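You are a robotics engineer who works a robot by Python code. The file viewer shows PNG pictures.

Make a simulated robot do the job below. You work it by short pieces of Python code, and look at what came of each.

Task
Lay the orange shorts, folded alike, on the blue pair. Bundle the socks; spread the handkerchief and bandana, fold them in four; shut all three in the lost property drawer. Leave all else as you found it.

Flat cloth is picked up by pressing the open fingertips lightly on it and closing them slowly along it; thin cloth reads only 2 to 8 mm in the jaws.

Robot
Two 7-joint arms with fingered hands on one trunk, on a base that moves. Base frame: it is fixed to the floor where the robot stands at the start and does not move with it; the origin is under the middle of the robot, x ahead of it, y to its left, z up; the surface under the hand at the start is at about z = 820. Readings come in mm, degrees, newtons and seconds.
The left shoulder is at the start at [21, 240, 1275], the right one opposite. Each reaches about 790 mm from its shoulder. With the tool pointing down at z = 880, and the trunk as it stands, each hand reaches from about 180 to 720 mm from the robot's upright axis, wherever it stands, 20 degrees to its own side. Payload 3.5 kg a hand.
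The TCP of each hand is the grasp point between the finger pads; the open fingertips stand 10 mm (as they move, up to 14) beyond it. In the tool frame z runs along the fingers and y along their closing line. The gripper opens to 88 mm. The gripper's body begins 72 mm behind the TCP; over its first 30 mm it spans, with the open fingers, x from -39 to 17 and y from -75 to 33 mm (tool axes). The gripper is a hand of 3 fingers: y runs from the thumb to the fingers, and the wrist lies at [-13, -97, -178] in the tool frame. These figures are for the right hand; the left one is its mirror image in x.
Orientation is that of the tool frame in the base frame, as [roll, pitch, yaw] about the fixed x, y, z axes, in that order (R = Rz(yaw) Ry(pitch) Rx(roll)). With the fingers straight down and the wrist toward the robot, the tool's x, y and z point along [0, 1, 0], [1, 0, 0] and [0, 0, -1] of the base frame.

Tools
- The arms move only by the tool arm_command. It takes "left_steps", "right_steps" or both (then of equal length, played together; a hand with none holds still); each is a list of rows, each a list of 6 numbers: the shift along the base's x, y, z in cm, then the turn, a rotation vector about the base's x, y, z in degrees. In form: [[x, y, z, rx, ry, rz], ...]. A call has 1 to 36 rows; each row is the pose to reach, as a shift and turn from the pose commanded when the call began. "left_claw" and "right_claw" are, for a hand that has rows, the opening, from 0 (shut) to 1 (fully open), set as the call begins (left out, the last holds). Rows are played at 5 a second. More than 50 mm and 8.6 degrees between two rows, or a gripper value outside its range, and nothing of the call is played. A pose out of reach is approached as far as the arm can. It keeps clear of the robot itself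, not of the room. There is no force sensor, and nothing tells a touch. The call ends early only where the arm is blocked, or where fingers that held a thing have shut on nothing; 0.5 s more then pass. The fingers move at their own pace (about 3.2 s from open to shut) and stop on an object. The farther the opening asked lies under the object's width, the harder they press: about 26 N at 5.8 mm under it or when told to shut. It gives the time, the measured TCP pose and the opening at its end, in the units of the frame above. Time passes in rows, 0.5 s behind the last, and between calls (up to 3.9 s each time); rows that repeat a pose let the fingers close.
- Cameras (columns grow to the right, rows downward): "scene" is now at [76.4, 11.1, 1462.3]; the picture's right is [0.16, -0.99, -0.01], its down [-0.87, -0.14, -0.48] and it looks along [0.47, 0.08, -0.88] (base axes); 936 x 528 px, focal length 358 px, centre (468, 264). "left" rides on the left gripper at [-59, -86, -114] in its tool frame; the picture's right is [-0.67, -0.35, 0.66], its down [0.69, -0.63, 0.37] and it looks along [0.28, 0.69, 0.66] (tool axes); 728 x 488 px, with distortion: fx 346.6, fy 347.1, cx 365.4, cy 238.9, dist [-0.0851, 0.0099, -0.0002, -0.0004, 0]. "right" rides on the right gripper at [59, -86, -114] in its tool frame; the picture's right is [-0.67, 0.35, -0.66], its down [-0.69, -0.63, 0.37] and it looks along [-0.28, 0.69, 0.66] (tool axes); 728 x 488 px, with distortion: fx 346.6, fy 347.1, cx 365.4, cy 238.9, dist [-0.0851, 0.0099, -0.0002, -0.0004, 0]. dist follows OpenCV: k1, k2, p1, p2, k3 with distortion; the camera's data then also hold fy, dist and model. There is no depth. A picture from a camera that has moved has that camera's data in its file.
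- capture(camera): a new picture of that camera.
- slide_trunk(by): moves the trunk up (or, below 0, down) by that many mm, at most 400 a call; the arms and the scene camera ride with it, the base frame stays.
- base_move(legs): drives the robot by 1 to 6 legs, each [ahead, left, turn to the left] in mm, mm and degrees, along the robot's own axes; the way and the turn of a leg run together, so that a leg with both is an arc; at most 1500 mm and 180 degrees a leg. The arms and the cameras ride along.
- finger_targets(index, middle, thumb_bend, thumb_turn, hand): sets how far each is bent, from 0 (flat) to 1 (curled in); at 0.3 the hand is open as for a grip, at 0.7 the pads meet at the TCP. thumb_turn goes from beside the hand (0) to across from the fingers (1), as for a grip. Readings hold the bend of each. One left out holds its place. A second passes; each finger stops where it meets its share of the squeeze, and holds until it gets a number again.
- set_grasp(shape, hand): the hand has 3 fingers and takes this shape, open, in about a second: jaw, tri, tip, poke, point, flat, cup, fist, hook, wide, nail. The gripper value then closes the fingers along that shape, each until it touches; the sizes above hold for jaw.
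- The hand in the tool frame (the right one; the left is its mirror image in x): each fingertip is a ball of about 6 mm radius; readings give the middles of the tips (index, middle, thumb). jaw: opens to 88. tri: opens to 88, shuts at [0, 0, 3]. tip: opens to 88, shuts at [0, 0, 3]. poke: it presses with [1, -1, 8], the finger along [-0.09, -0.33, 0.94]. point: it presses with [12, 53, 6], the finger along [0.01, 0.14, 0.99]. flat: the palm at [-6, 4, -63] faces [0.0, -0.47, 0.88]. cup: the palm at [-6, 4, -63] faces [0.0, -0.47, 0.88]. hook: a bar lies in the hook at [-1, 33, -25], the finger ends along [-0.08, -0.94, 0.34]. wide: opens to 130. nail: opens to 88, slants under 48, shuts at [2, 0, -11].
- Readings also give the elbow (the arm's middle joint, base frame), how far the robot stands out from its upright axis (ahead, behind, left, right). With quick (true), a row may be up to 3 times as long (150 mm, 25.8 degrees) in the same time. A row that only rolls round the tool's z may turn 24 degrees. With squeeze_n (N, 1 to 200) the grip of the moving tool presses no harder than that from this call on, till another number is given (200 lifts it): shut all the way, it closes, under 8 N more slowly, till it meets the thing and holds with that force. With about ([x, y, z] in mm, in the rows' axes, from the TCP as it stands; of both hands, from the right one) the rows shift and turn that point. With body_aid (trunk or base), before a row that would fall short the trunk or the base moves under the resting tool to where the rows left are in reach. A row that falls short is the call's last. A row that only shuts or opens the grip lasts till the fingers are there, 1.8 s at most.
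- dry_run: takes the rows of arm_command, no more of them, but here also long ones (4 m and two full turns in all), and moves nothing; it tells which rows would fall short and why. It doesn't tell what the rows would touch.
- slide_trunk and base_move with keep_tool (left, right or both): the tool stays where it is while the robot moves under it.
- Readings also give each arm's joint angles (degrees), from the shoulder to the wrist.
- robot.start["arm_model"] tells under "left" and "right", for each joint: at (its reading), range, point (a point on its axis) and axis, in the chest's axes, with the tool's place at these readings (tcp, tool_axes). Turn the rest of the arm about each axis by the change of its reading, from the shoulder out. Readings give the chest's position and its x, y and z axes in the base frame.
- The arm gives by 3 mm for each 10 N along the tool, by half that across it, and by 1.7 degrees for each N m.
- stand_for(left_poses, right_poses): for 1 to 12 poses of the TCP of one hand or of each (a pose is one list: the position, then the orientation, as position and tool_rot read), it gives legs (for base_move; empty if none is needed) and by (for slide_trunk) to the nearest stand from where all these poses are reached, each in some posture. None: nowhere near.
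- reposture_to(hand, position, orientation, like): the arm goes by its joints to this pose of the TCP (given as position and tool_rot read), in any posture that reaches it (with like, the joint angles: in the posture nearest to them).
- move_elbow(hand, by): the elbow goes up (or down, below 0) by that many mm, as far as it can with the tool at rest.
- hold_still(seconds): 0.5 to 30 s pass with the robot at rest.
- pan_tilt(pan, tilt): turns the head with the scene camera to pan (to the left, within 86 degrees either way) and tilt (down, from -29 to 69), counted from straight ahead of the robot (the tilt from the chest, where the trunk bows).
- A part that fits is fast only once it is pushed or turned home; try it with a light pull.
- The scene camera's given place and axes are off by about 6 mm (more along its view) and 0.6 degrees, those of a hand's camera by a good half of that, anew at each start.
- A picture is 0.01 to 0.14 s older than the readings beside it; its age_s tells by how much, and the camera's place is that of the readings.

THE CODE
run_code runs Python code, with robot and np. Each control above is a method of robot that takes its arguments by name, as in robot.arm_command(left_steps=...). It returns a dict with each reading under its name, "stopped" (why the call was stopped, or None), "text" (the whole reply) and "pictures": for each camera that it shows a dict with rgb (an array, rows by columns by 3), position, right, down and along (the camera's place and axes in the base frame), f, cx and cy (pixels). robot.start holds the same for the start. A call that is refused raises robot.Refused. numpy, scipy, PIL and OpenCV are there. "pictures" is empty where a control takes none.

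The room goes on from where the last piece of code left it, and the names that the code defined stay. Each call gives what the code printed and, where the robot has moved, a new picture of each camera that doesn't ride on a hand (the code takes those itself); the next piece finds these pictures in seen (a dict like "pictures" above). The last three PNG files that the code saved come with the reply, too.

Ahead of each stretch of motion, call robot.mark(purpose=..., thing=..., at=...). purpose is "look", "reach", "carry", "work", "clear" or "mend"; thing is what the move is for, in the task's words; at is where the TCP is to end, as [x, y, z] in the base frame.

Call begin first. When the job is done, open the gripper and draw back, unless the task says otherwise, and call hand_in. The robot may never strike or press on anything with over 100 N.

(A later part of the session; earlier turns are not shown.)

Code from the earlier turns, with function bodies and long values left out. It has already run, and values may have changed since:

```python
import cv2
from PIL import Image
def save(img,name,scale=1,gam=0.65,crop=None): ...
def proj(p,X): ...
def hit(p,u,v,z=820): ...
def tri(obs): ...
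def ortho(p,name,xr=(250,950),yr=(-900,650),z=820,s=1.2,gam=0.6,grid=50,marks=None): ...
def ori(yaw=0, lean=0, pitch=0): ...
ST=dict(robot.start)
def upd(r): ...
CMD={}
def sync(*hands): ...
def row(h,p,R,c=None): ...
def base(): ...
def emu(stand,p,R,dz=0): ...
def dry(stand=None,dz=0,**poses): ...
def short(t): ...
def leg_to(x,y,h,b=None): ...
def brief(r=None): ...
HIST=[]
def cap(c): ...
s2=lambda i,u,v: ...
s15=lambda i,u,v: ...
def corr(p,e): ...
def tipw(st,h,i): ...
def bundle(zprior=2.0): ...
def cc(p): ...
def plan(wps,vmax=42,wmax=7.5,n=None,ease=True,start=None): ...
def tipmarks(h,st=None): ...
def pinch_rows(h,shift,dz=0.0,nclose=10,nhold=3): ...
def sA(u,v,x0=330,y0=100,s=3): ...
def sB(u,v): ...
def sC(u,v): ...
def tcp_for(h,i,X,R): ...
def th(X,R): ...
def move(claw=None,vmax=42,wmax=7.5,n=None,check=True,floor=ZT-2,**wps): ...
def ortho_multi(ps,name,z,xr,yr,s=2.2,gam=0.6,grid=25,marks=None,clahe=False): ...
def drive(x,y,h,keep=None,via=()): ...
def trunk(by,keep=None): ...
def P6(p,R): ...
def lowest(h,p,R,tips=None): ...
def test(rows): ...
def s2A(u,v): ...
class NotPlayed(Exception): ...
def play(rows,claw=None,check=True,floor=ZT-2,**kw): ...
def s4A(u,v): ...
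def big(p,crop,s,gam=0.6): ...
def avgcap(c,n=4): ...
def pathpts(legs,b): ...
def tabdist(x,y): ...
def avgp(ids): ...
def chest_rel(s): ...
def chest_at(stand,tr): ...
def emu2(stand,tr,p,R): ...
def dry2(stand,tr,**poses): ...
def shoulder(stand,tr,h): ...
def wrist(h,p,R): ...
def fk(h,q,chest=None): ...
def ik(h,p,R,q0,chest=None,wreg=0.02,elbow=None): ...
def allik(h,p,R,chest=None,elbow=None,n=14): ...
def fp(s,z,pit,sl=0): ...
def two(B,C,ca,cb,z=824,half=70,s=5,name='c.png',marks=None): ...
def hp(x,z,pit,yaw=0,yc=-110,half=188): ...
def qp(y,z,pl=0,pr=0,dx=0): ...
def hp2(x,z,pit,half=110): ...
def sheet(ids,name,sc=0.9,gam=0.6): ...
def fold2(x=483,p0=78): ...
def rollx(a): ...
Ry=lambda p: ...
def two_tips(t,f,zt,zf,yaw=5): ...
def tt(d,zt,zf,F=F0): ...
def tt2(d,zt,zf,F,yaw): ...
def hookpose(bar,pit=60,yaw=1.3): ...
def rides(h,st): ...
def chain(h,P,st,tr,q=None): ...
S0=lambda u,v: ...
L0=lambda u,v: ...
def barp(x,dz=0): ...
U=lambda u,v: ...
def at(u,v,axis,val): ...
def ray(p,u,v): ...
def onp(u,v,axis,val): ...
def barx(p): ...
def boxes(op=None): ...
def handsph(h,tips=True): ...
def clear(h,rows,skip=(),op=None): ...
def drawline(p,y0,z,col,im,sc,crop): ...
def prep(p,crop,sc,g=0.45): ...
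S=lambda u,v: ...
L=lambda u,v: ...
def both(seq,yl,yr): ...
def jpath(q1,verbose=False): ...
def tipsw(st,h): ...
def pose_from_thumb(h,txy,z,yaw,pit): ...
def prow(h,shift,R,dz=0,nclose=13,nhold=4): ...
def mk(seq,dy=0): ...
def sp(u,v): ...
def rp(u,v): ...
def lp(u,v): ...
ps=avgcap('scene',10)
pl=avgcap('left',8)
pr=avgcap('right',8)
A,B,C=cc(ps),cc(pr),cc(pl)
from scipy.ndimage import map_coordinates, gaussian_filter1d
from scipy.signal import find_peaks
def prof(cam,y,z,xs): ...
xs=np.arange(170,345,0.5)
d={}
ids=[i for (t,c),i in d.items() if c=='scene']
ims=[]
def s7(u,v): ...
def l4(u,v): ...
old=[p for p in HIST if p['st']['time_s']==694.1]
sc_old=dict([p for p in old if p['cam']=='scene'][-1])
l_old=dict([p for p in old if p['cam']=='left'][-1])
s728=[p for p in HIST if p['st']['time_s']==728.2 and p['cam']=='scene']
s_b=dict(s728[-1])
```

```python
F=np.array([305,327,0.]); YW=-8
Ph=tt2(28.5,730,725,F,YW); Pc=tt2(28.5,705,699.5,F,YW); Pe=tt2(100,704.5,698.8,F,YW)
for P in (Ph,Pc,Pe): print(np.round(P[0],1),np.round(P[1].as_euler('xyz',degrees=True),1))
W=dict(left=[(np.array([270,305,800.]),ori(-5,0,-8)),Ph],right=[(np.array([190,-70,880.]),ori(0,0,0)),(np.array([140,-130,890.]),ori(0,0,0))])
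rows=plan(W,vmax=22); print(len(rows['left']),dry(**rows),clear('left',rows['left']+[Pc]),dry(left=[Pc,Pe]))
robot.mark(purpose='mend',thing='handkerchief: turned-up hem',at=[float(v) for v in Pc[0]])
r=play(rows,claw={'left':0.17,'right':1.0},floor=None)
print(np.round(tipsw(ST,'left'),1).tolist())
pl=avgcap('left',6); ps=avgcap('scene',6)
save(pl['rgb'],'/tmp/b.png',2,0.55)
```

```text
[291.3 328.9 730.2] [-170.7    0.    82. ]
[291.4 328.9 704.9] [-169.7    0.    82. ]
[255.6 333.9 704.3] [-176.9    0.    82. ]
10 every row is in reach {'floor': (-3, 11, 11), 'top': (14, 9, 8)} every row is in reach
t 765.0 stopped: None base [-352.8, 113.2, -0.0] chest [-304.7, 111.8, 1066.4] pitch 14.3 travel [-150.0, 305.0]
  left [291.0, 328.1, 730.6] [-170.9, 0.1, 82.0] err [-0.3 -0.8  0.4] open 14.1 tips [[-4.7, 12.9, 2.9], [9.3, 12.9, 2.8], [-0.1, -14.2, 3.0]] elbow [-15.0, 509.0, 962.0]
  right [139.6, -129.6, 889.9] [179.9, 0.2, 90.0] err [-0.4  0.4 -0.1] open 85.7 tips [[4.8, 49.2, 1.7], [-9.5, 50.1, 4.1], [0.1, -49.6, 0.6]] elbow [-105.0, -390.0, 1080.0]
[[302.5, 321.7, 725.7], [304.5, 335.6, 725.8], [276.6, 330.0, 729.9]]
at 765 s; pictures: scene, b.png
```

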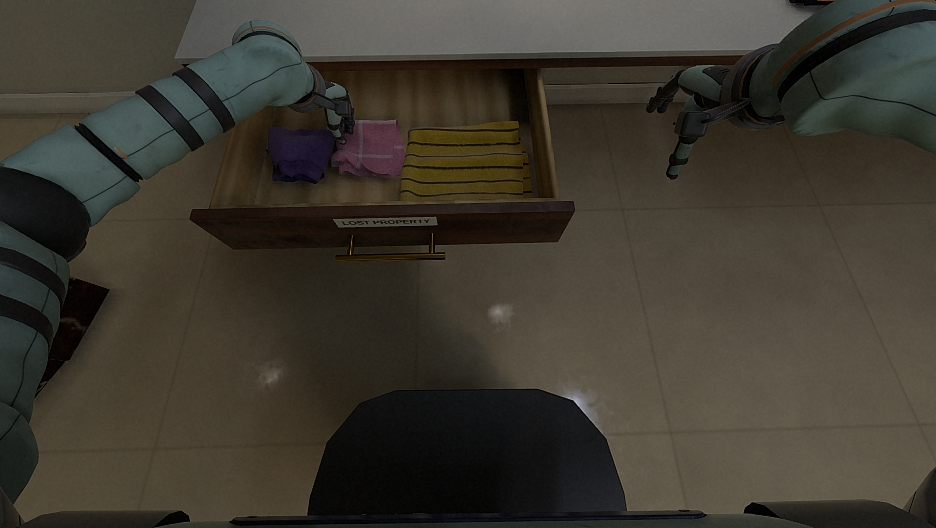

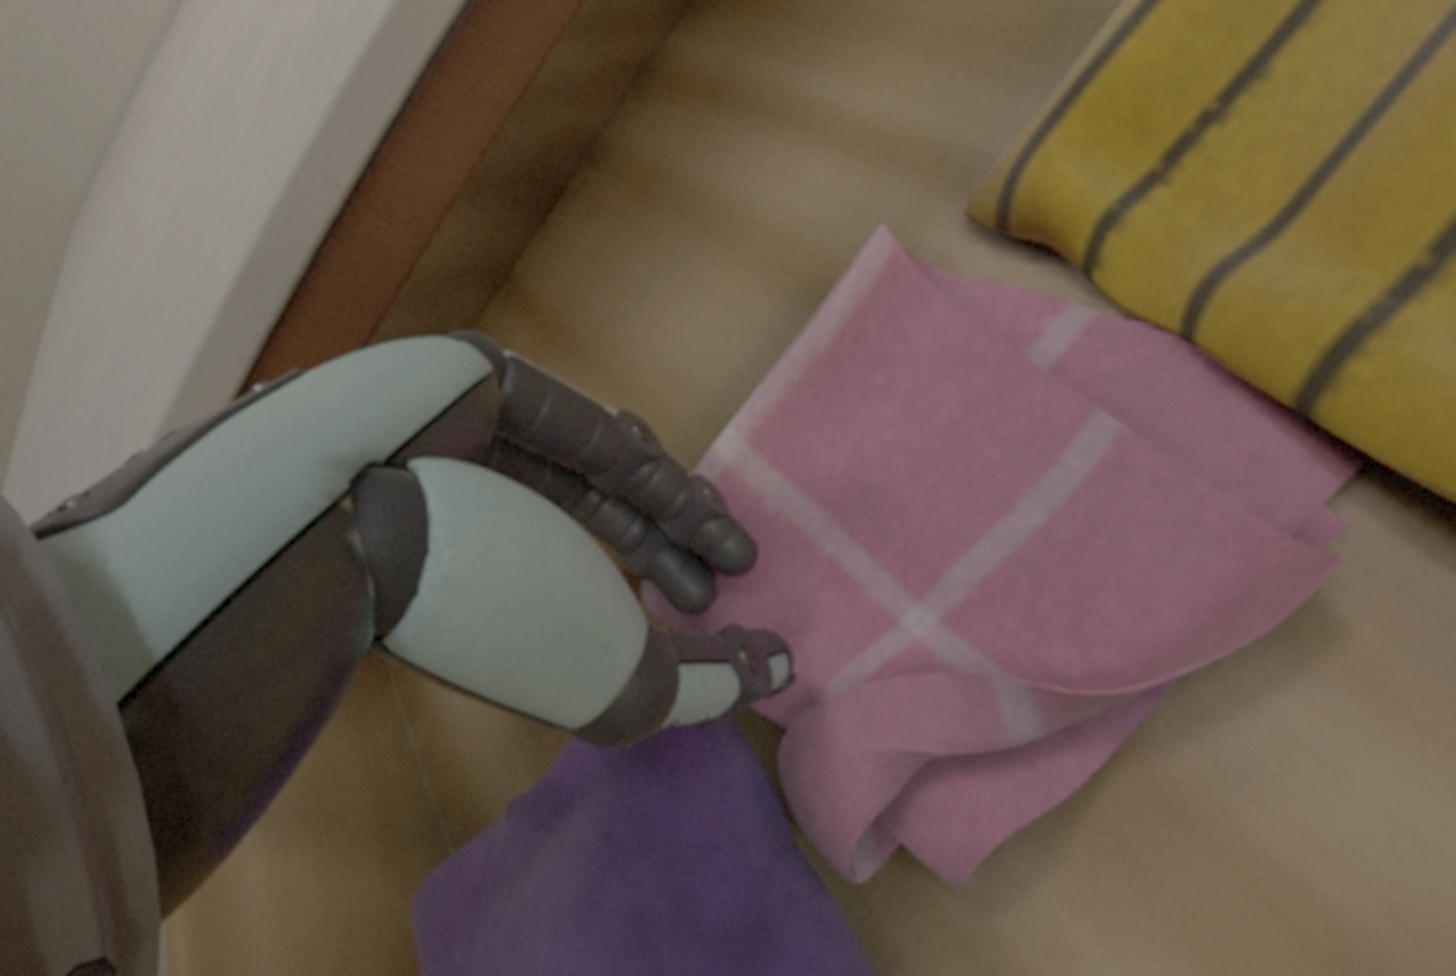

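```python
D=cc(pl); A2=cc(ps)
def l2(u,v): return ((u+0.5)/2-0.5,(v+0.5)/2-0.5)
for nm,a,b,c in [('inner corner',(210,483),(370,795),(960,888)),('far right corner',(610,107),(425,83),(882,226)),('stripe end',(580,358),(603,360),(1105,418)),('L3 stripe',(588,295),(555,275),(1038,360)),('mouth',(158,425),(275,768),(860,882))]:
    print(nm,tri([(A,*s7(*a)),(C,*l4(*b)),(D,*l2(*c))]), tri([(C,*l4(*b)),(D,*l2(*c))])[0])
print('cross',tri([(A,*s7(352,356)),(D,*l2(915,622))]))
print('flap stripe/hem',tri([(A,*s7(358,398)),(D,*l2(1005,685))]))
print('flap stripe/fold',tri([(A,*s7(338,440)),(D,*l2(1025,740))]))
marks=[np.array([305,327,700.]),np.array([277,331,705.]),np.array([206,341,705.])]
ortho_multi([pl],'/tmp/a.png',710,(190,350),(230,380),s=5,gam=0.5)
```

```text
inner corner (array([224.46386077, 337.20475613, 703.9200354 ]), [array([-0.5, -0.2]), array([ 0.6, -0.1]), array([ 0.8, -0.5])]) [224.48895009 337.34793256 704.53408517]
far right corner (array([335.4724249 , 240.01591246, 716.41441164]), [array([-0.1, -0.3]), array([-0. , -0.3]), array([1.2, 0.9])]) [335.20522269 240.07683059 717.21898852]
stripe end (array([268.81724138, 247.03750132, 696.69400729]), [array([-0.1, -0.2]), array([ 0.2, -0.5]), array([0.7, 1. ])]) [268.5610931  247.07795303 697.80963334]
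L3 stripe (array([288.45410256, 245.12500551, 698.86679565]), [array([ 0.3, -0.5]), array([0.2, 0.2]), array([0.3, 2.1])]) [288.241431   244.74609503 700.42359085]
mouth (array([237.02056969, 349.90190654, 712.01471278]), [array([-0.8, -0.6]), array([1.4, 0.3]), array([ 0.8, -1.3])]) [236.48618204 348.08094582 716.36164354]
cross (array([271.98681823, 308.61708123, 693.28395874]), [array([-0.2,  0. ]), array([ 0.4, -0.8])])
flap stripe/hem (array([244.44596506, 300.14738386, 710.98770824]), [array([-0.7,  0.1]), array([ 1.5, -2.8])])
flap stripe/fold (array([235.6877556 , 305.87339439, 705.61241856]), [array([-0.7,  0.1]), array([ 1.7, -2.8])])
at 765 s; pictures: a.png
```

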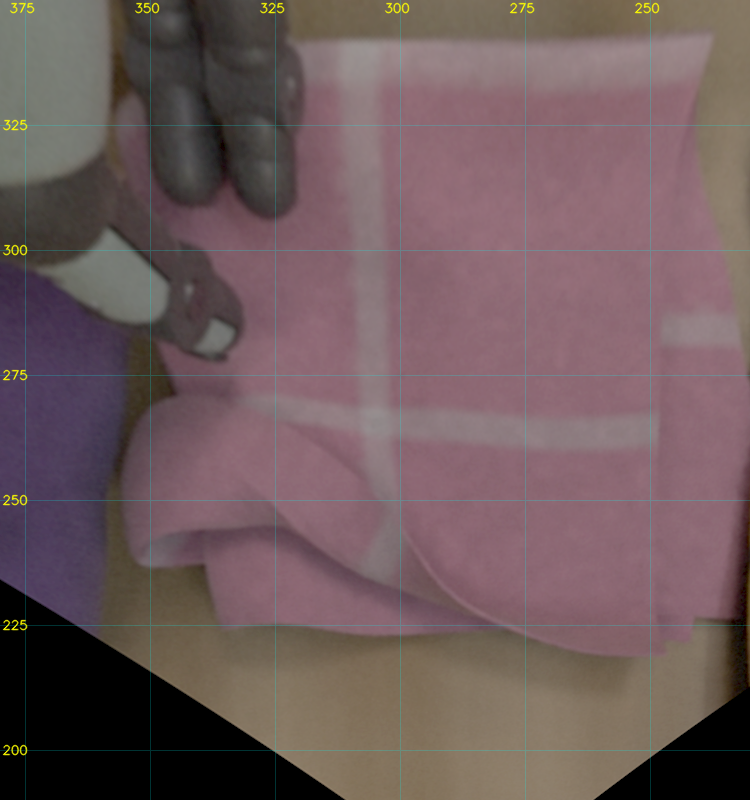

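```python
F=np.array([311,330,0.])
Pc=tt2(27.5,704,699,F,YW)
rows=plan(dict(left=[(Pc[0]+[0,0,10],Pc[1]),Pc]),vmax=7); print(len(rows['left']),clear('left',rows['left']))
r=play(rows,floor=None)
print(np.round(tipsw(ST,'left'),1).tolist())
pl=avgcap('left',6)
save(pl['rgb'],'/tmp/b.png',2,0.55)
```

```text
6 {'floor': (1, 6, 10), 'top': (14, 2, 8)}
t 766.7 stopped: None base [-352.8, 113.2, -0.0] chest [-305.5, 111.5, 1066.5] pitch 14.2 travel [-150.0, 305.0]
  left [297.6, 331.1, 706.9] [-170.5, 0.2, 82.0] err [-0.2 -0.8  2.7] open 14.7 tips [[-4.7, 12.1, 3.1], [9.3, 12.9, 2.8], [-0.1, -14.2, 3.0]] elbow [-13.0, 498.0, 951.0]
  right [139.4, -129.8, 889.6] [179.9, 0.2, 90.0] err [-0.6  0.2 -0.4] open 85.7 tips [[4.8, 49.2, 1.7], [-9.5, 50.1, 4.1], [0.1, -49.6, 0.6]] elbow [-105.0, -390.0, 1080.0]
[[308.3, 324.8, 701.9], [311.0, 338.6, 702.0], [283.2, 333.0, 706.3]]
at 767 s; pictures: scene, b.png
```

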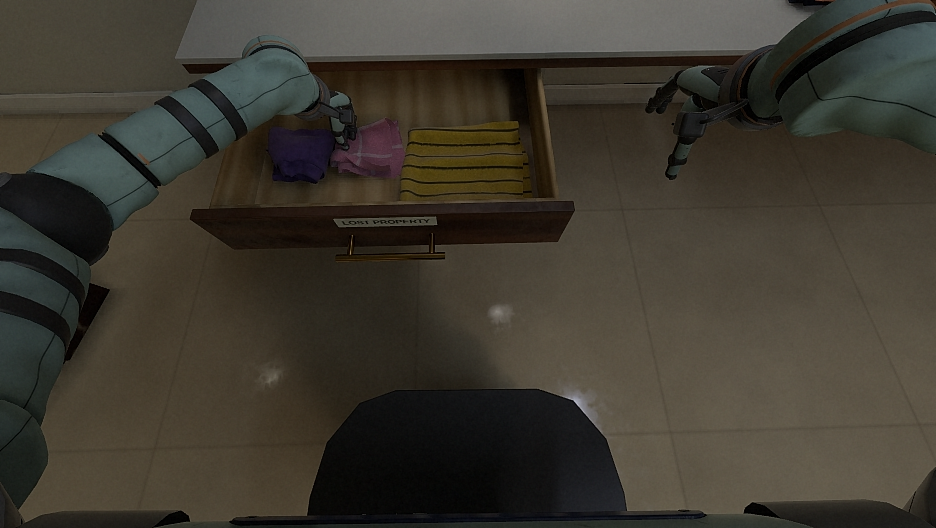

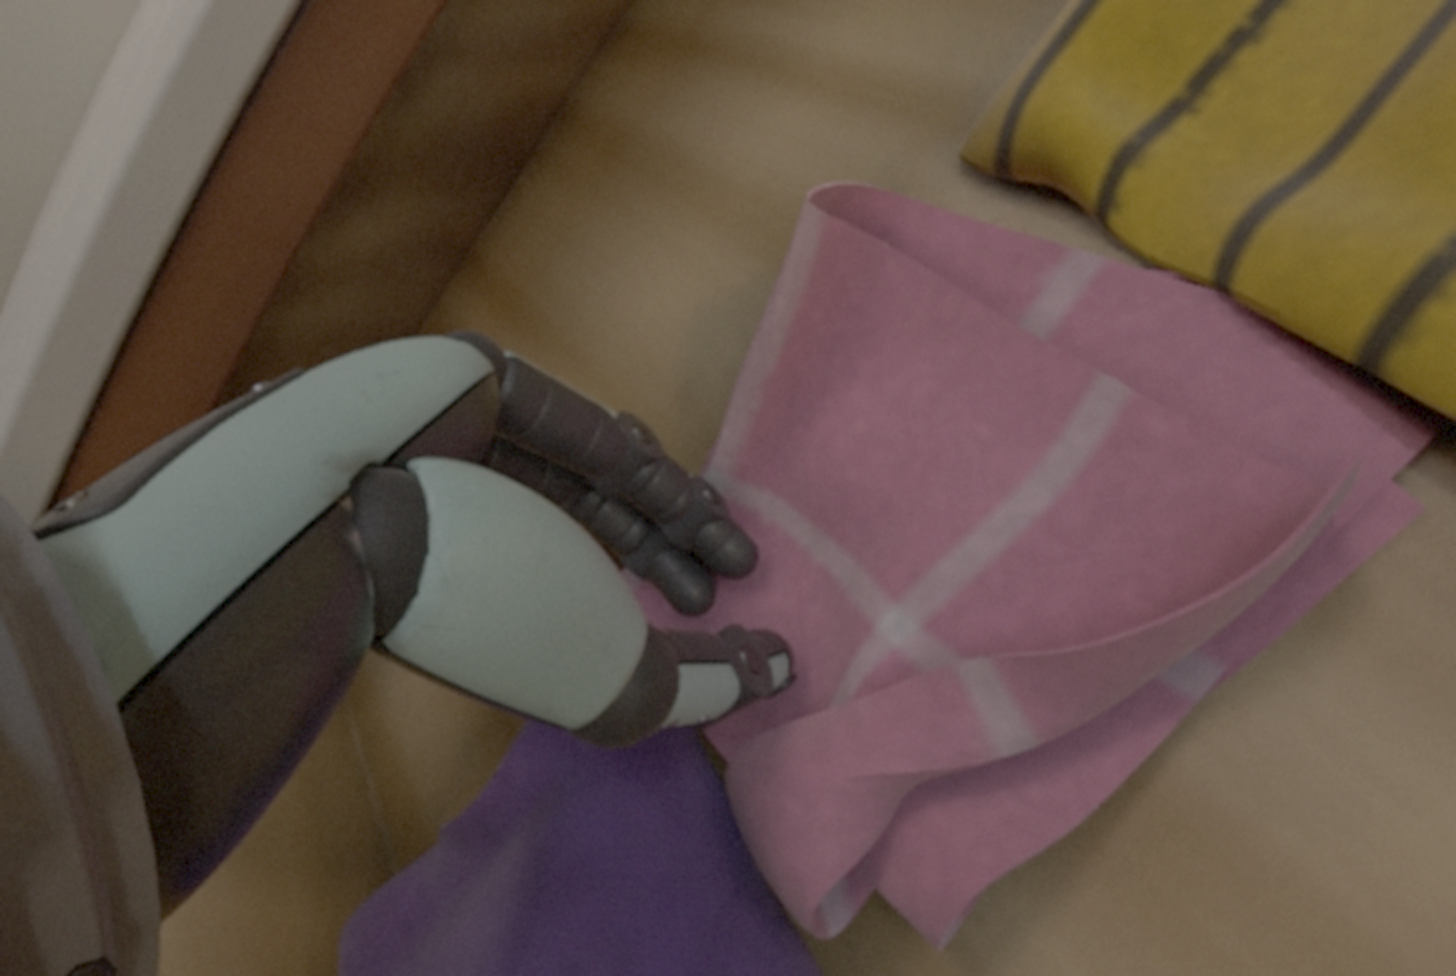

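```python
ds=[min(100,27.5+5.5*(i+1)) for i in range(15)]
rows=dict(left=[tt2(d,704.3-1.0*(d-27.5)/72,699.8,F,YW) for d in ds])
print(clear('left',rows['left']))
robot.mark(purpose='mend',thing='handkerchief: turned-up hem',at=[float(v) for v in rows['left'][-1][0]])
r=play(rows,claw={'left':1.0},floor=None)
print(np.round(tipsw(ST,'left'),1).tolist())
pl=avgcap('left',6); ps=avgcap('scene',6)
save(pl['rgb'],'/tmp/b.png',2,0.55); save(ps['rgb'],'/tmp/a.png',7,0.55,crop=(290,105,430,205))
```

```text
{'floor': (2, 1, 10), 'top': (26, 1, 9)}
t 770.5 stopped: None base [-352.8, 113.2, -0.0] chest [-305.4, 111.7, 1067.0] pitch 14.2 travel [-150.0, 305.0]
  left [261.2, 337.2, 705.9] [-178.5, -0.3, 81.8] err [-0.4  0.3  1.7] open 81.3 tips [[-5.0, 45.9, 3.6], [8.8, 48.9, 3.0], [0.4, -50.0, 0.7]] elbow [-49.0, 541.0, 946.0]
  right [139.5, -129.6, 889.8] [179.9, 0.2, 90.0] err [-0.5  0.4 -0.2] open 85.7 tips [[4.8, 49.2, 1.7], [-9.5, 50.1, 4.1], [0.1, -49.6, 0.6]] elbow [-105.0, -390.0, 1080.0]
[[305.8, 325.7, 701.1], [310.8, 339.0, 701.7], [211.8, 344.7, 706.5]]
at 778 s; pictures: scene, b.png, a.png
```

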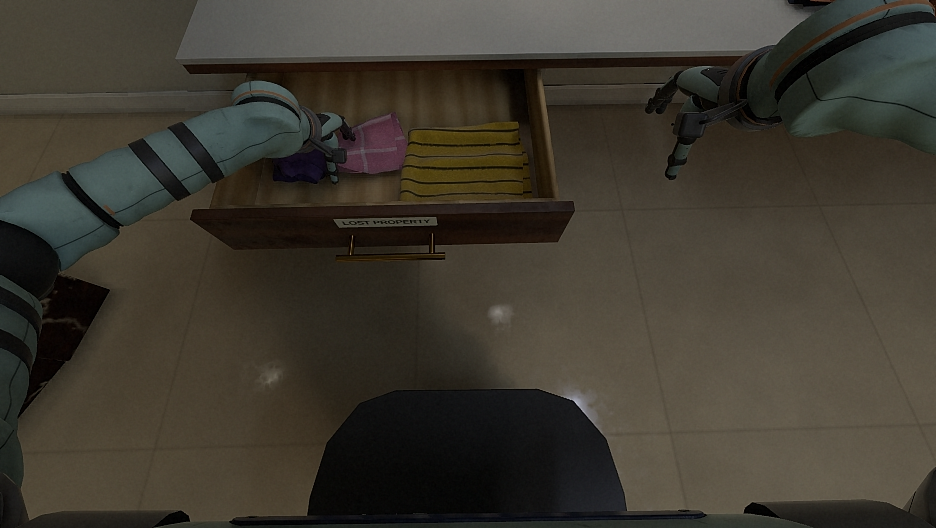

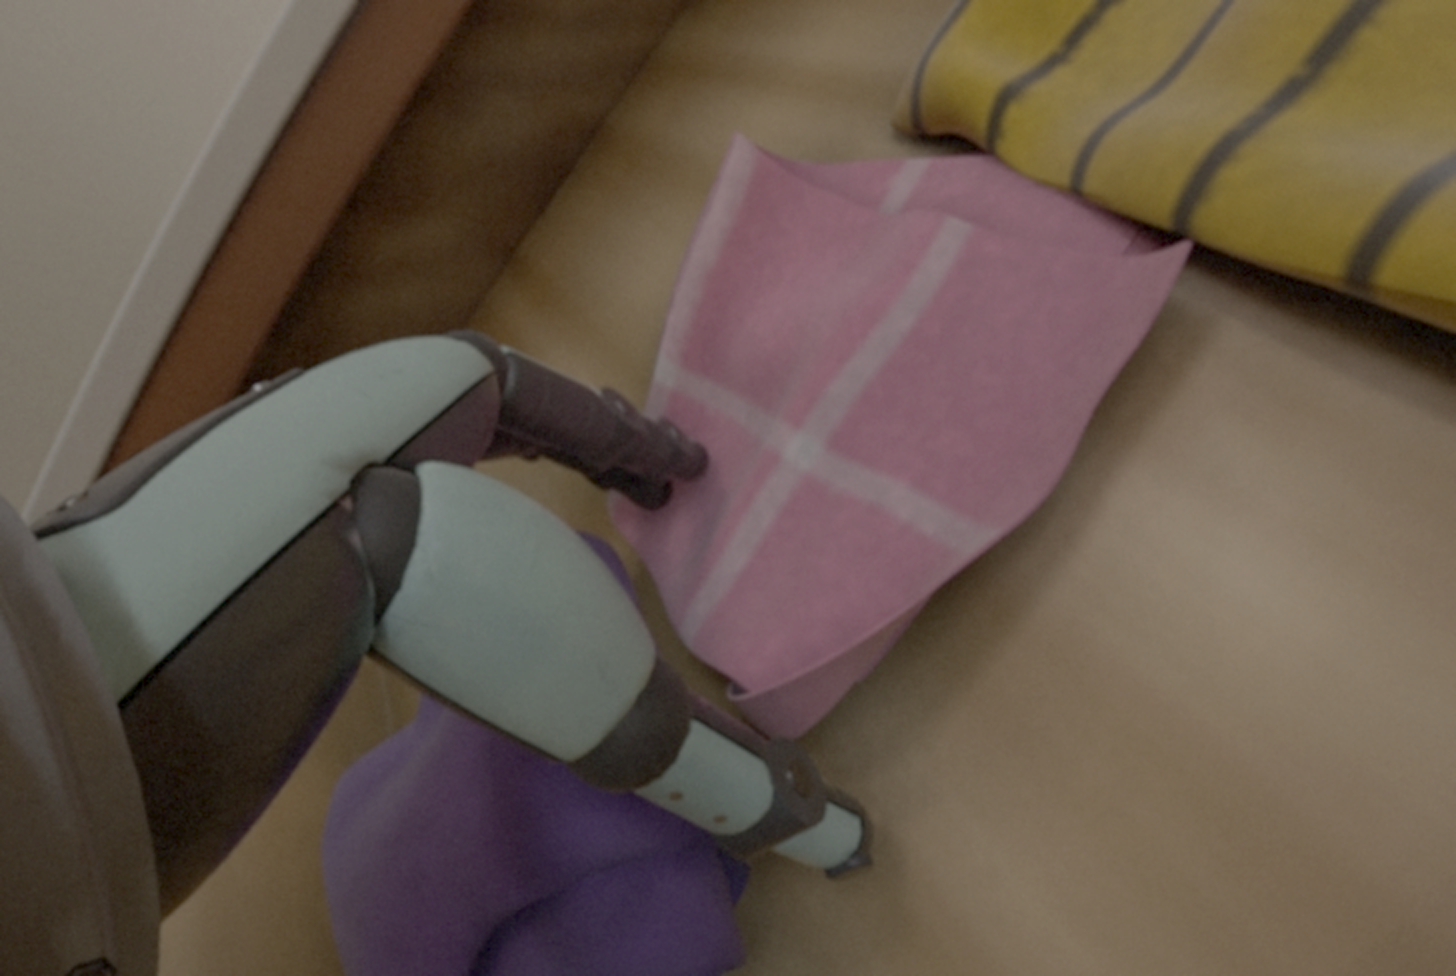

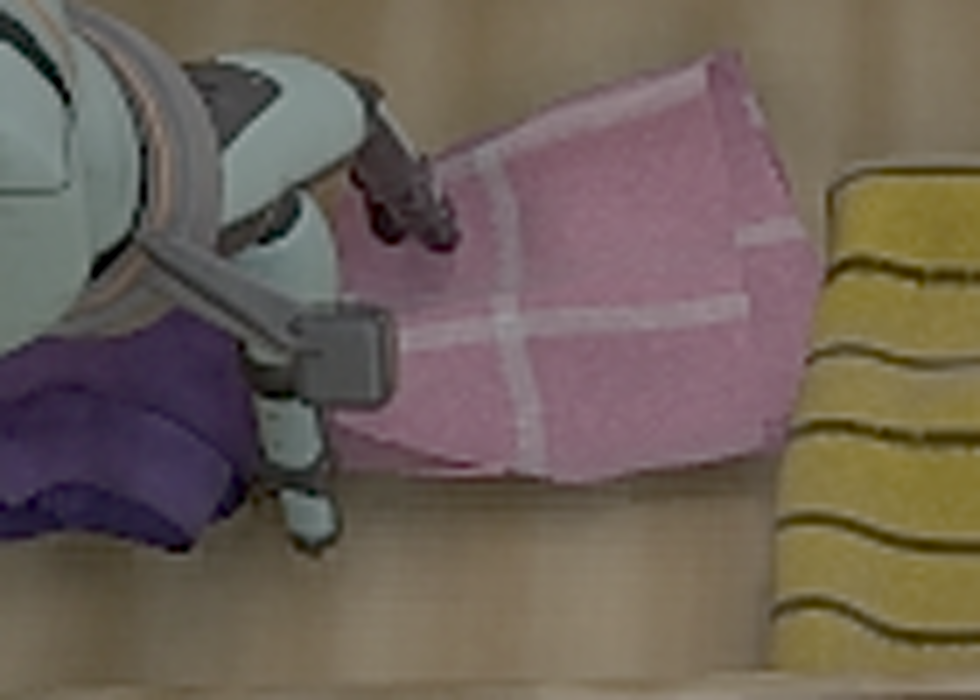

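```python
ortho_multi([pl,ps],'/tmp/a.png',702,(190,380),(200,380),s=4.2,gam=0.5,marks=tipmarks('left'))
```

```text
at 778 s; pictures: a.png
```

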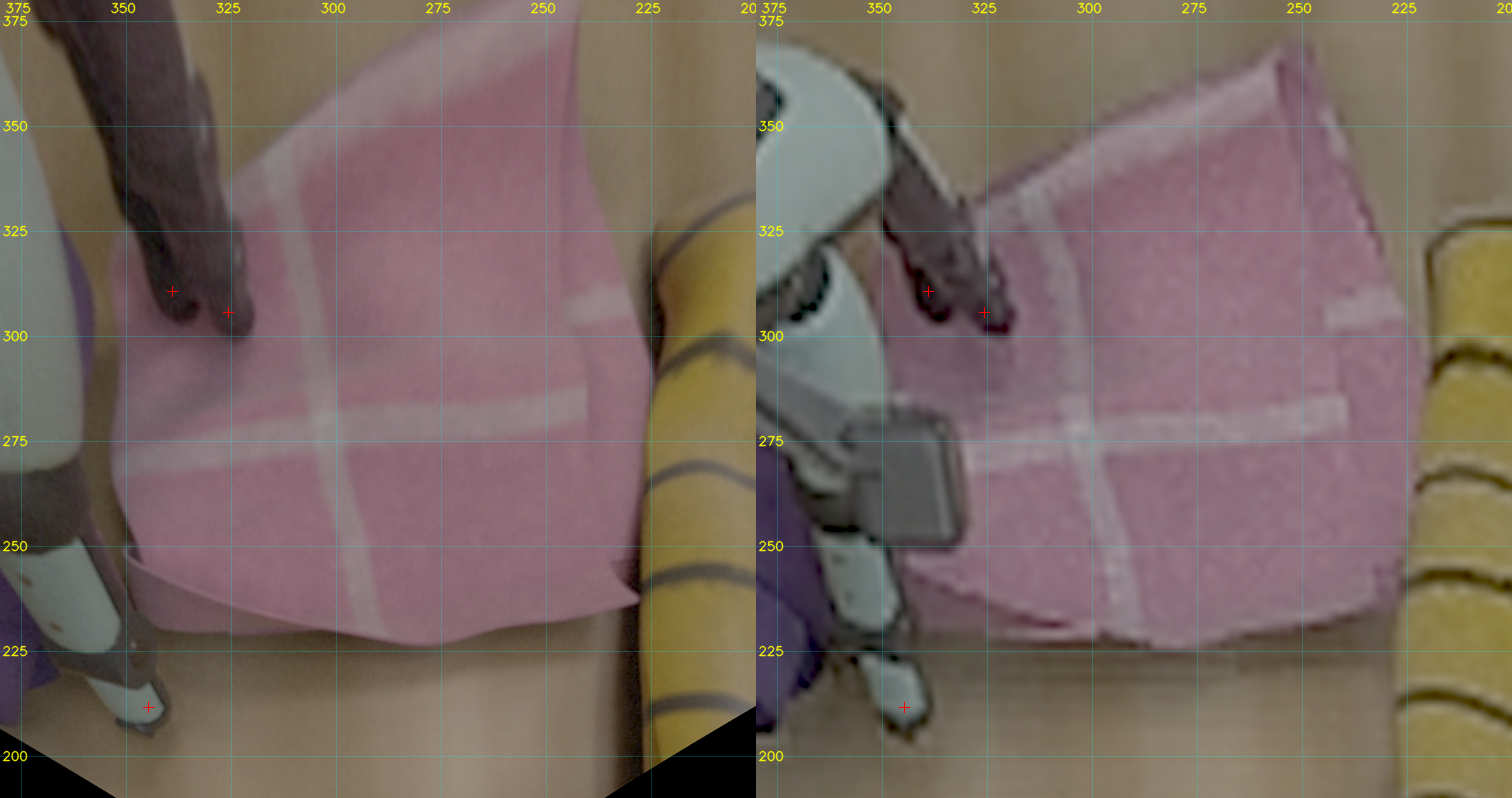

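```python
p,R=CMD['left']
rows=plan(dict(left=[(p+[0,0,15],R),(p+[-5,-5,60],ori(-5,0,0))]),vmax=14); print(len(rows['left']),clear('left',rows['left']))
robot.mark(purpose='clear',thing='handkerchief',at=[float(v) for v in rows['left'][-1][0]])
r=play(rows,floor=None)
pl=avgcap('left',6); ps=avgcap('scene',6)
save(pl['rgb'],'/tmp/b.png',2,0.55); ortho_multi([pl,ps],'/tmp/a.png',702,(190,380),(200,380),s=4.2,gam=0.5)
```

```text
6 {'floor': (5, 1, 10)}
t 780.5 stopped: None base [-352.8, 113.2, -0.0] chest [-305.1, 112.0, 1066.9] pitch 14.2 travel [-150.0, 305.0]
  left [255.9, 331.7, 764.9] [179.7, 0.0, 85.0] err [-0.7 -0.2  0.7] open 81.8 tips [[-4.8, 48.0, 2.5], [9.4, 50.2, 3.6], [0.4, -50.0, 0.7]] elbow [-49.0, 553.0, 970.0]
  right [139.7, -129.4, 889.8] [179.9, 0.2, 90.0] err [-0.3  0.6 -0.2] open 85.7 tips [[4.8, 49.2, 1.7], [-9.5, 50.1, 4.1], [0.1, -49.6, 0.6]] elbow [-105.0, -390.0, 1080.0]
at 788 s; pictures: scene, b.png, a.png
```

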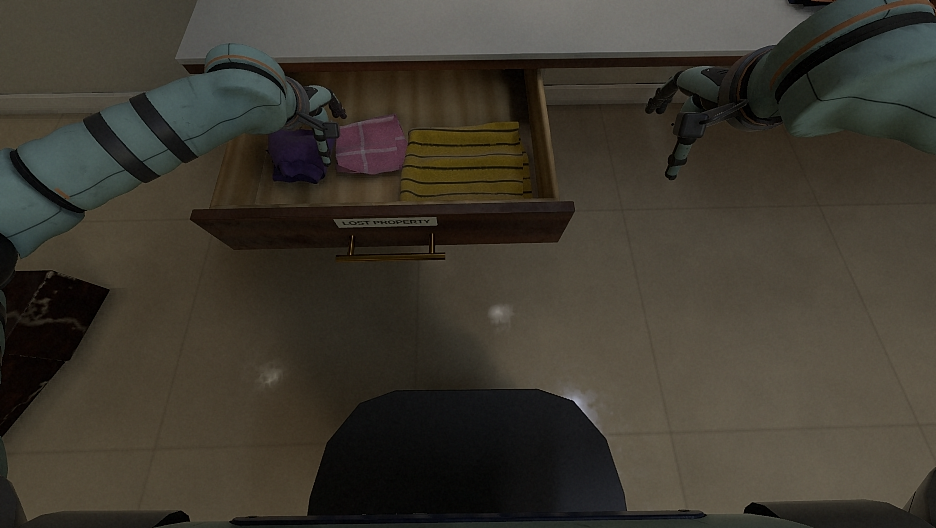

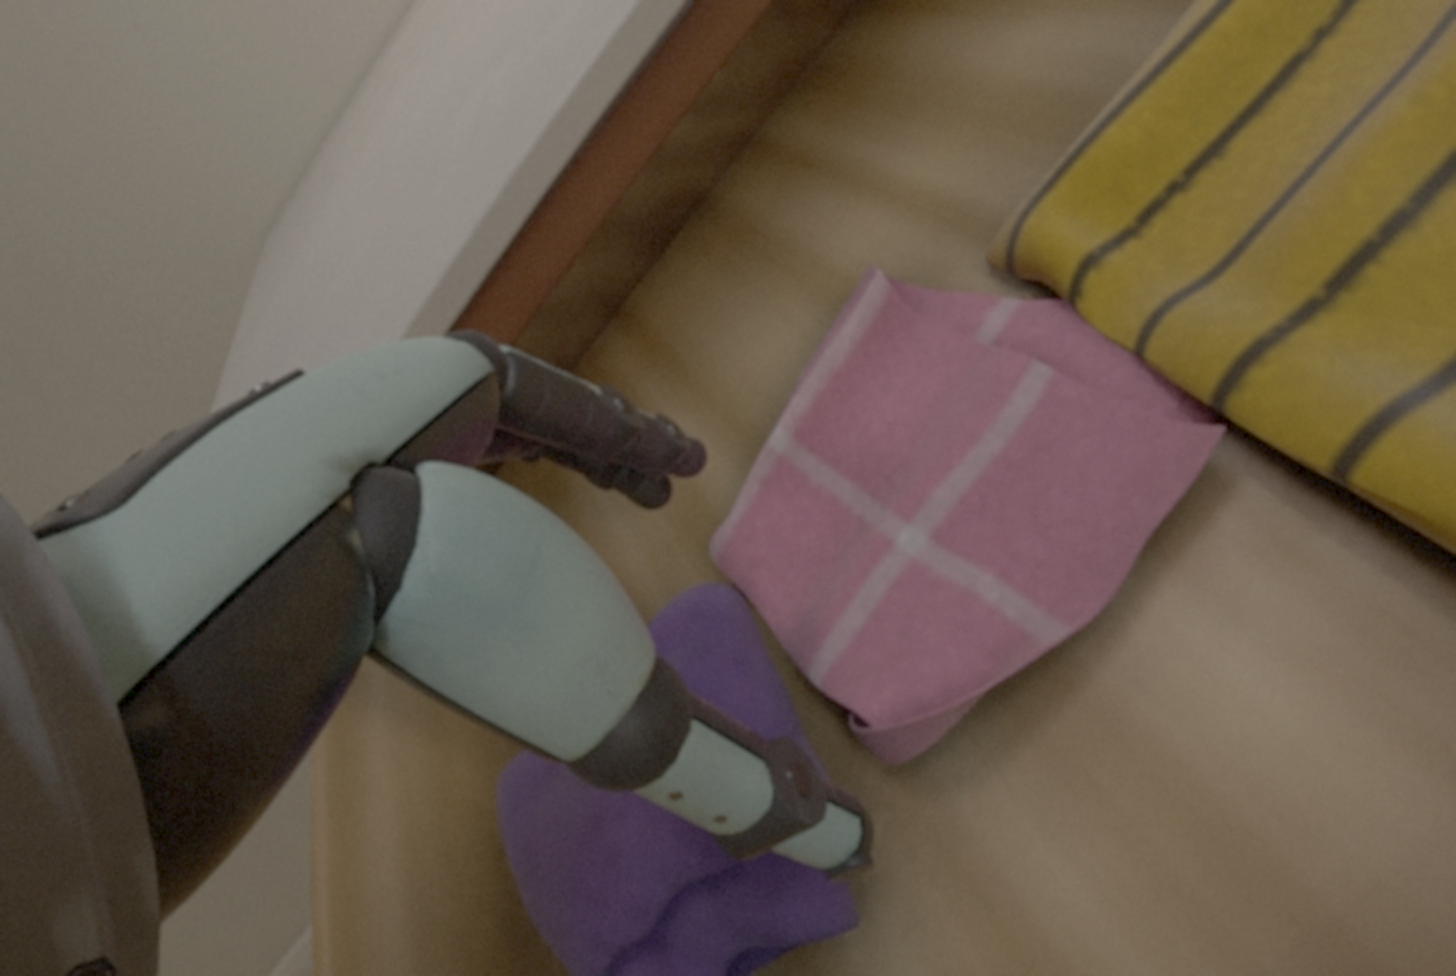

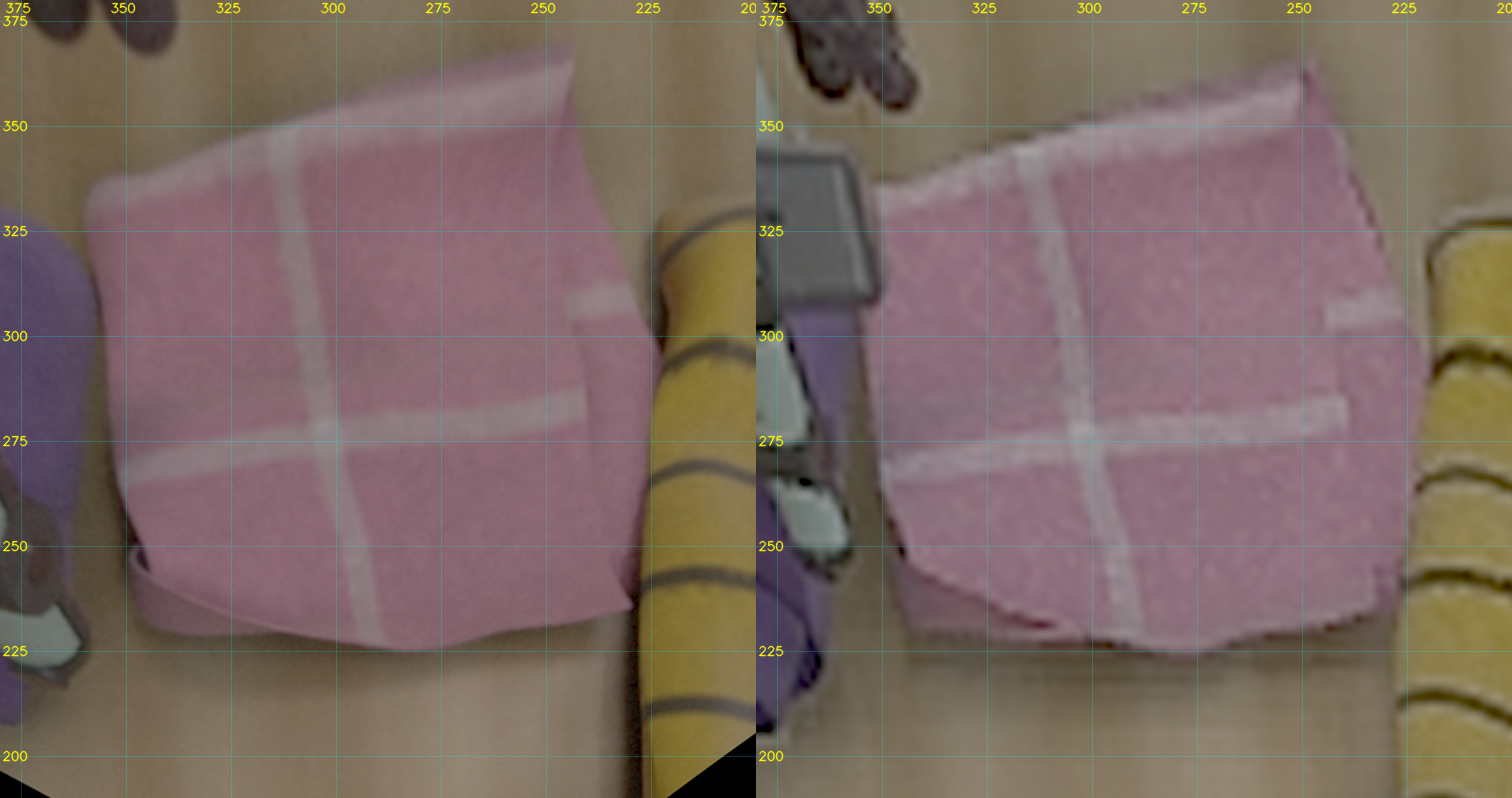

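```python
print(barx(ps))
for yy in (232,255,268):
  for pit in (20,25,30):
    R=ori(0,0,pit)
    P=[(np.array([225,320,835.]),ori(-3,0,5)),(np.array([100,285,840.]),ori(0,0,15)),(np.array([30,yy,790.]),R),(np.array([22,yy,712.]),R),(np.array([60,yy+1,703.]),R),(np.array([318,yy+6,703.]),R)]
    rows=plan(dict(left=P),vmax=40); print(yy,pit,len(rows['left']),dry(**rows))
```

```text
(np.float64(182.0), np.float64(44.4))
232 20 20 left hand would fall short: row 7, 8, 9, 10 (row 7: joint 4 at its end (1 is at the shoulder); short by 22.0 mm and 1.0 degrees; another posture of the arm reaches the last pose
232 25 20 left hand would fall short: row 7, 8, 9, 10 (row 7: joint 4 at its end (1 is at the shoulder); short by 22.0 mm and 2.0 degrees; another posture of the arm reaches the last pose
232 30 20 left hand would fall short: row 7, 8, 9, 10 (row 7: joint 4 at its end (1 is at the shoulder); short by 22.0 mm and 3.0 degrees; another posture of the arm reaches the last pose
255 20 20 left hand would fall short: row 7, 8, 9, 10 (row 7: joint 4 at its end (1 is at the shoulder); short by 20.0 mm and 1.0 degrees; another posture of the arm reaches the last pose
255 25 20 left hand would fall short: row 7, 8, 9, 10 (row 7: joint 4 at its end (1 is at the shoulder); short by 22.0 mm and 2.0 degrees; another posture of the arm reaches the last pose
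255 30 20 left hand would fall short: row 7, 8, 9, 10, 11 (row 7: joint 4 at its end (1 is at the shoulder); short by 22.0 mm and 3.0 degrees; another posture of the arm reaches the last pose
268 20 20 left hand would fall short: row 7, 8, 9, 10 (row 7: joint 4 at its end (1 is at the shoulder); short by 20.0 mm and 1.0 degrees; another posture of the arm reaches the last pose
268 25 20 left hand would fall short: row 7, 8, 9, 10, 11 (row 7: joint 4 at its end (1 is at the shoulder); short by 20.0 mm and 2.0 degrees; another posture of the arm reaches the last pose
268 30 20 left hand would fall short: row 7, 8, 9, 10, 11 (row 7: joint 4 at its end (1 is at the shoulder); short by 20.0 mm and 2.0 degrees; another posture of the arm reaches the last pose
at 793 s; pictures: scene
```

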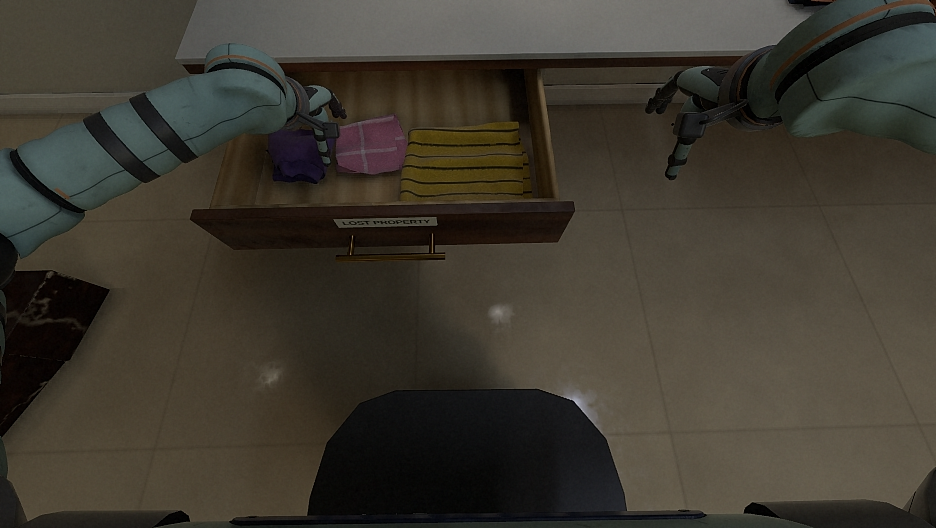

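```python
def barx2(p,x0,x1,ys=(153,158,163,308,313,317)):
    C=cc(p); xs=np.arange(x0,x1,0.5); s=[]
    for x in xs:
        uv=proj(C,np.array([[x-(y-232)*0.02,y-(339-x)*0.02,720.5] for y in ys])).astype(np.float32)
        c=cv2.remap(p['rgb'],uv[None,:,0],uv[None,:,1],cv2.INTER_LINEAR)[0].astype(float); s.append((c[:,0]-c[:,2]).mean())
    s=np.convolve(s,np.ones(20)/20,'same'); return xs[np.argmax(s)],round(s.max(),1)
print(barx2(ps,10,90))
ortho_multi([ps],'/tmp/a.png',720.5,(10,130),(120,340),s=5,gam=0.5)
for yy in (232,250,265):
  for pit in (20,25):
    R=ori(0,0,pit)
    P=[(np.array([215,315,812.]),ori(-3,0,0)),(np.array([100,yy+25,815.]),ori(0,0,0)),(np.array([32,yy+5,795.]),ori(0,0,0)),(np.array([16,yy,745.]),ori(0,0,8)),(np.array([20,yy,706.]),ori(0,0,pit-5)),(np.array([60,yy+1,703.]),R),(np.array([318,yy+6,703.]),R)]
    rows=plan(dict(left=P),vmax=40); print(yy,pit,len(rows['left']),dry(**rows))
```

```text
(np.float64(54.0), np.float64(28.5))
232 20 18 every row is in reach
232 25 18 every row is in reach
250 20 18 left hand would fall short: row 7, 8 (row 7: joint 4 at its end (1 is at the shoulder); short by 7.0 mm and 0.0 degrees; another posture of the arm reaches the last pose
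250 25 18 left hand would fall short: row 7, 8 (row 7: joint 4 at its end (1 is at the shoulder); short by 16.0 mm and 0.0 degrees; another posture of the arm reaches the last pose
265 20 18 left hand would fall short: row 7, 8, 9 (row 7: joint 4 at its end (1 is at the shoulder); short by 18.0 mm and 0.0 degrees; another posture of the arm reaches the last pose
265 25 18 left hand would fall short: row 7, 8, 9 (row 7: joint 4 at its end (1 is at the shoulder); short by 26.0 mm and 0.0 degrees; another posture of the arm reaches the last pose
at 798 s; pictures: scene, a.png
```

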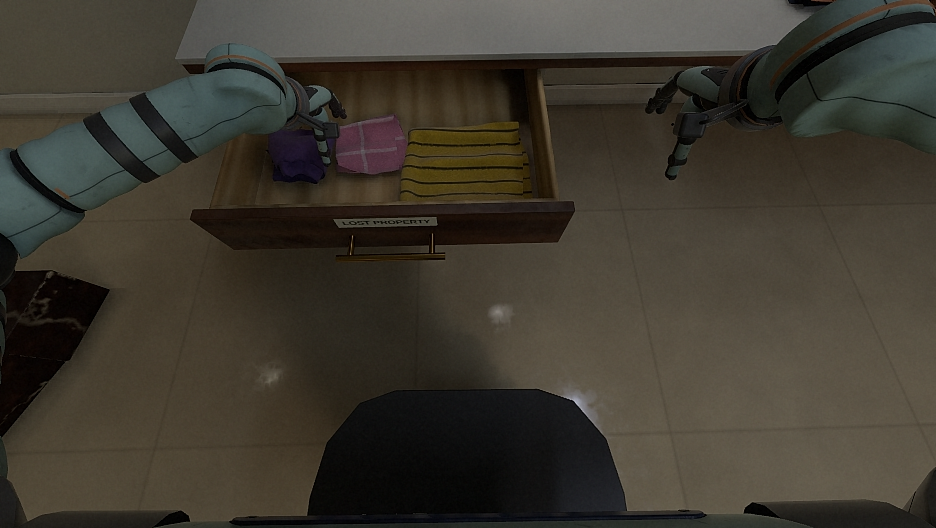

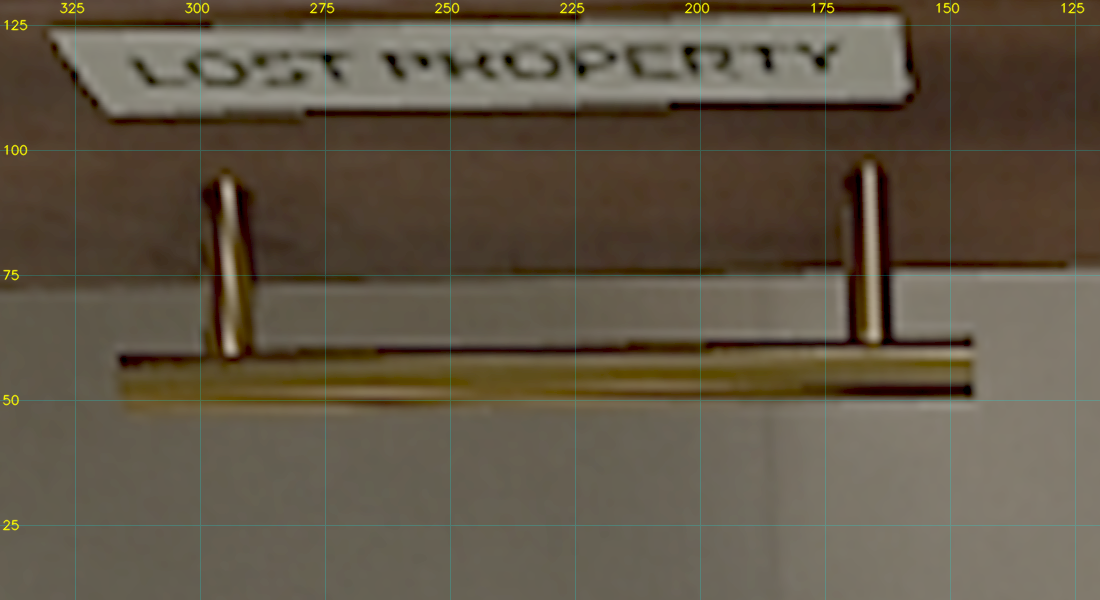

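```python
yy=226; Rp=ori(1,0,22)
P=[(np.array([215,315,812.]),ori(-3,0,0)),(np.array([100,yy+22,816.]),ori(0,0,0)),(np.array([30,yy+3,798.]),ori(0,0,0)),(np.array([15,yy,748.]),ori(0,0,8)),(np.array([21,yy,705.]),ori(1,0,18))]
r1=plan(dict(left=P),vmax=26)['left']
xs=[27,34,42,52,65,81]+list(np.arange(100,261,20))+[275,286,292]
r2=[(np.array([x,yy+0.02*(x-36),703.]),ori(1,0,min(22,19+i))) for i,x in enumerate(xs)]
rows=dict(left=r1+r2); print(len(r1),len(rows['left']),dry(**rows)); print(clear('left',r1[:9]))
# clearance of the closing hand on the way down
sv=ST['left_fingertips']; ST['left_fingertips']=[[-5,16,3],[9,16,3],[0,-17,3]]; print(clear('left',r1[9:])); ST['left_fingertips']=sv
print([np.round(p).tolist() for p,R in r1])
```

```text
17 35 every row is in reach
{'panel': (24, 7, 12), 'fwall': (32, 6, 12)}
{'panel': (20, 1, 11), 'fwall': (33, 1, 11), 'bar': (8, 8, 11)}
[[253.0, 331.0, 770.0], [242.0, 327.0, 788.0], [226.0, 320.0, 807.0], [209.0, 312.0, 813.0], [190.0, 301.0, 814.0], [169.0, 287.0, 815.0], [147.0, 272.0, 815.0], [124.0, 259.0, 816.0], [102.0, 249.0, 816.0], [77.0, 241.0, 814.0], [50.0, 234.0, 808.0], [31.0, 229.0, 799.0], [21.0, 227.0, 781.0], [15.0, 226.0, 754.0], [16.0, 226.0, 730.0], [19.0, 226.0, 711.0], [21.0, 226.0, 705.0]]
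at 800 s; pictures: scene
```

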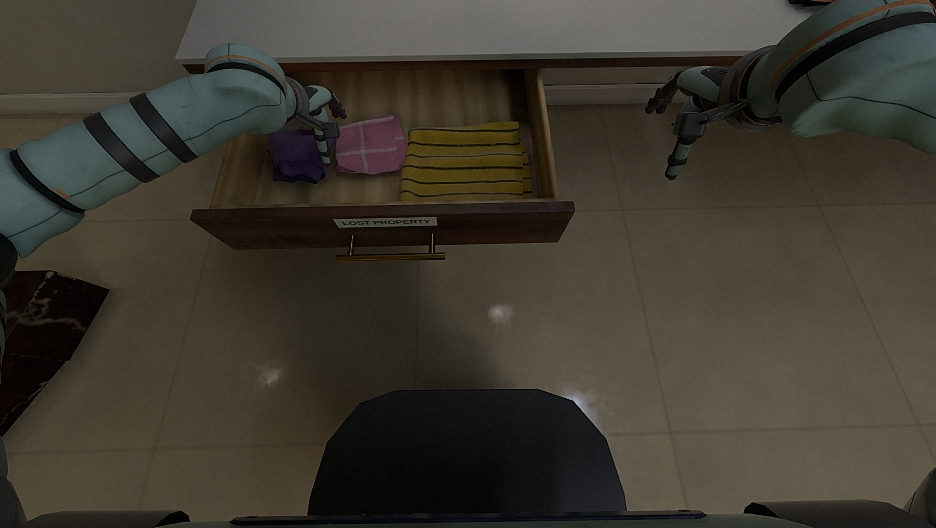

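```python
robot.mark(purpose='reach',thing='lost property drawer handle',at=[21,226,705])
r=play(dict(left=r1),claw={'left':0.0},floor=None)
pl=avgcap('left',4); ps=avgcap('scene',8)
save(pl['rgb'],'/tmp/b.png',1.5,0.55); save(ps['rgb'],'/tmp/a.png',4.5,0.55,crop=(240,80,580,280))
```

```text
t 805.1 stopped: None base [-352.8, 113.2, -0.0] chest [-306.4, 111.5, 1067.0] pitch 14.2 travel [-150.0, 305.0]
  left [19.8, 225.2, 706.7] [161.8, -0.2, 90.9] err [-1.2 -0.8  1.7] open 24.4 tips [[-4.7, 50.4, 2.5], [8.9, 1.6, 4.5], [-0.5, -10.4, 2.8]] elbow [-274.0, 476.0, 782.0]
  right [139.6, -129.7, 889.4] [-180.0, 0.2, 90.0] err [-0.4  0.3 -0.6] open 85.7 tips [[4.8, 49.2, 1.7], [-9.5, 50.1, 4.1], [0.1, -49.6, 0.6]] elbow [-104.0, -390.0, 1079.0]
at 812 s; pictures: scene, b.png, a.png
```

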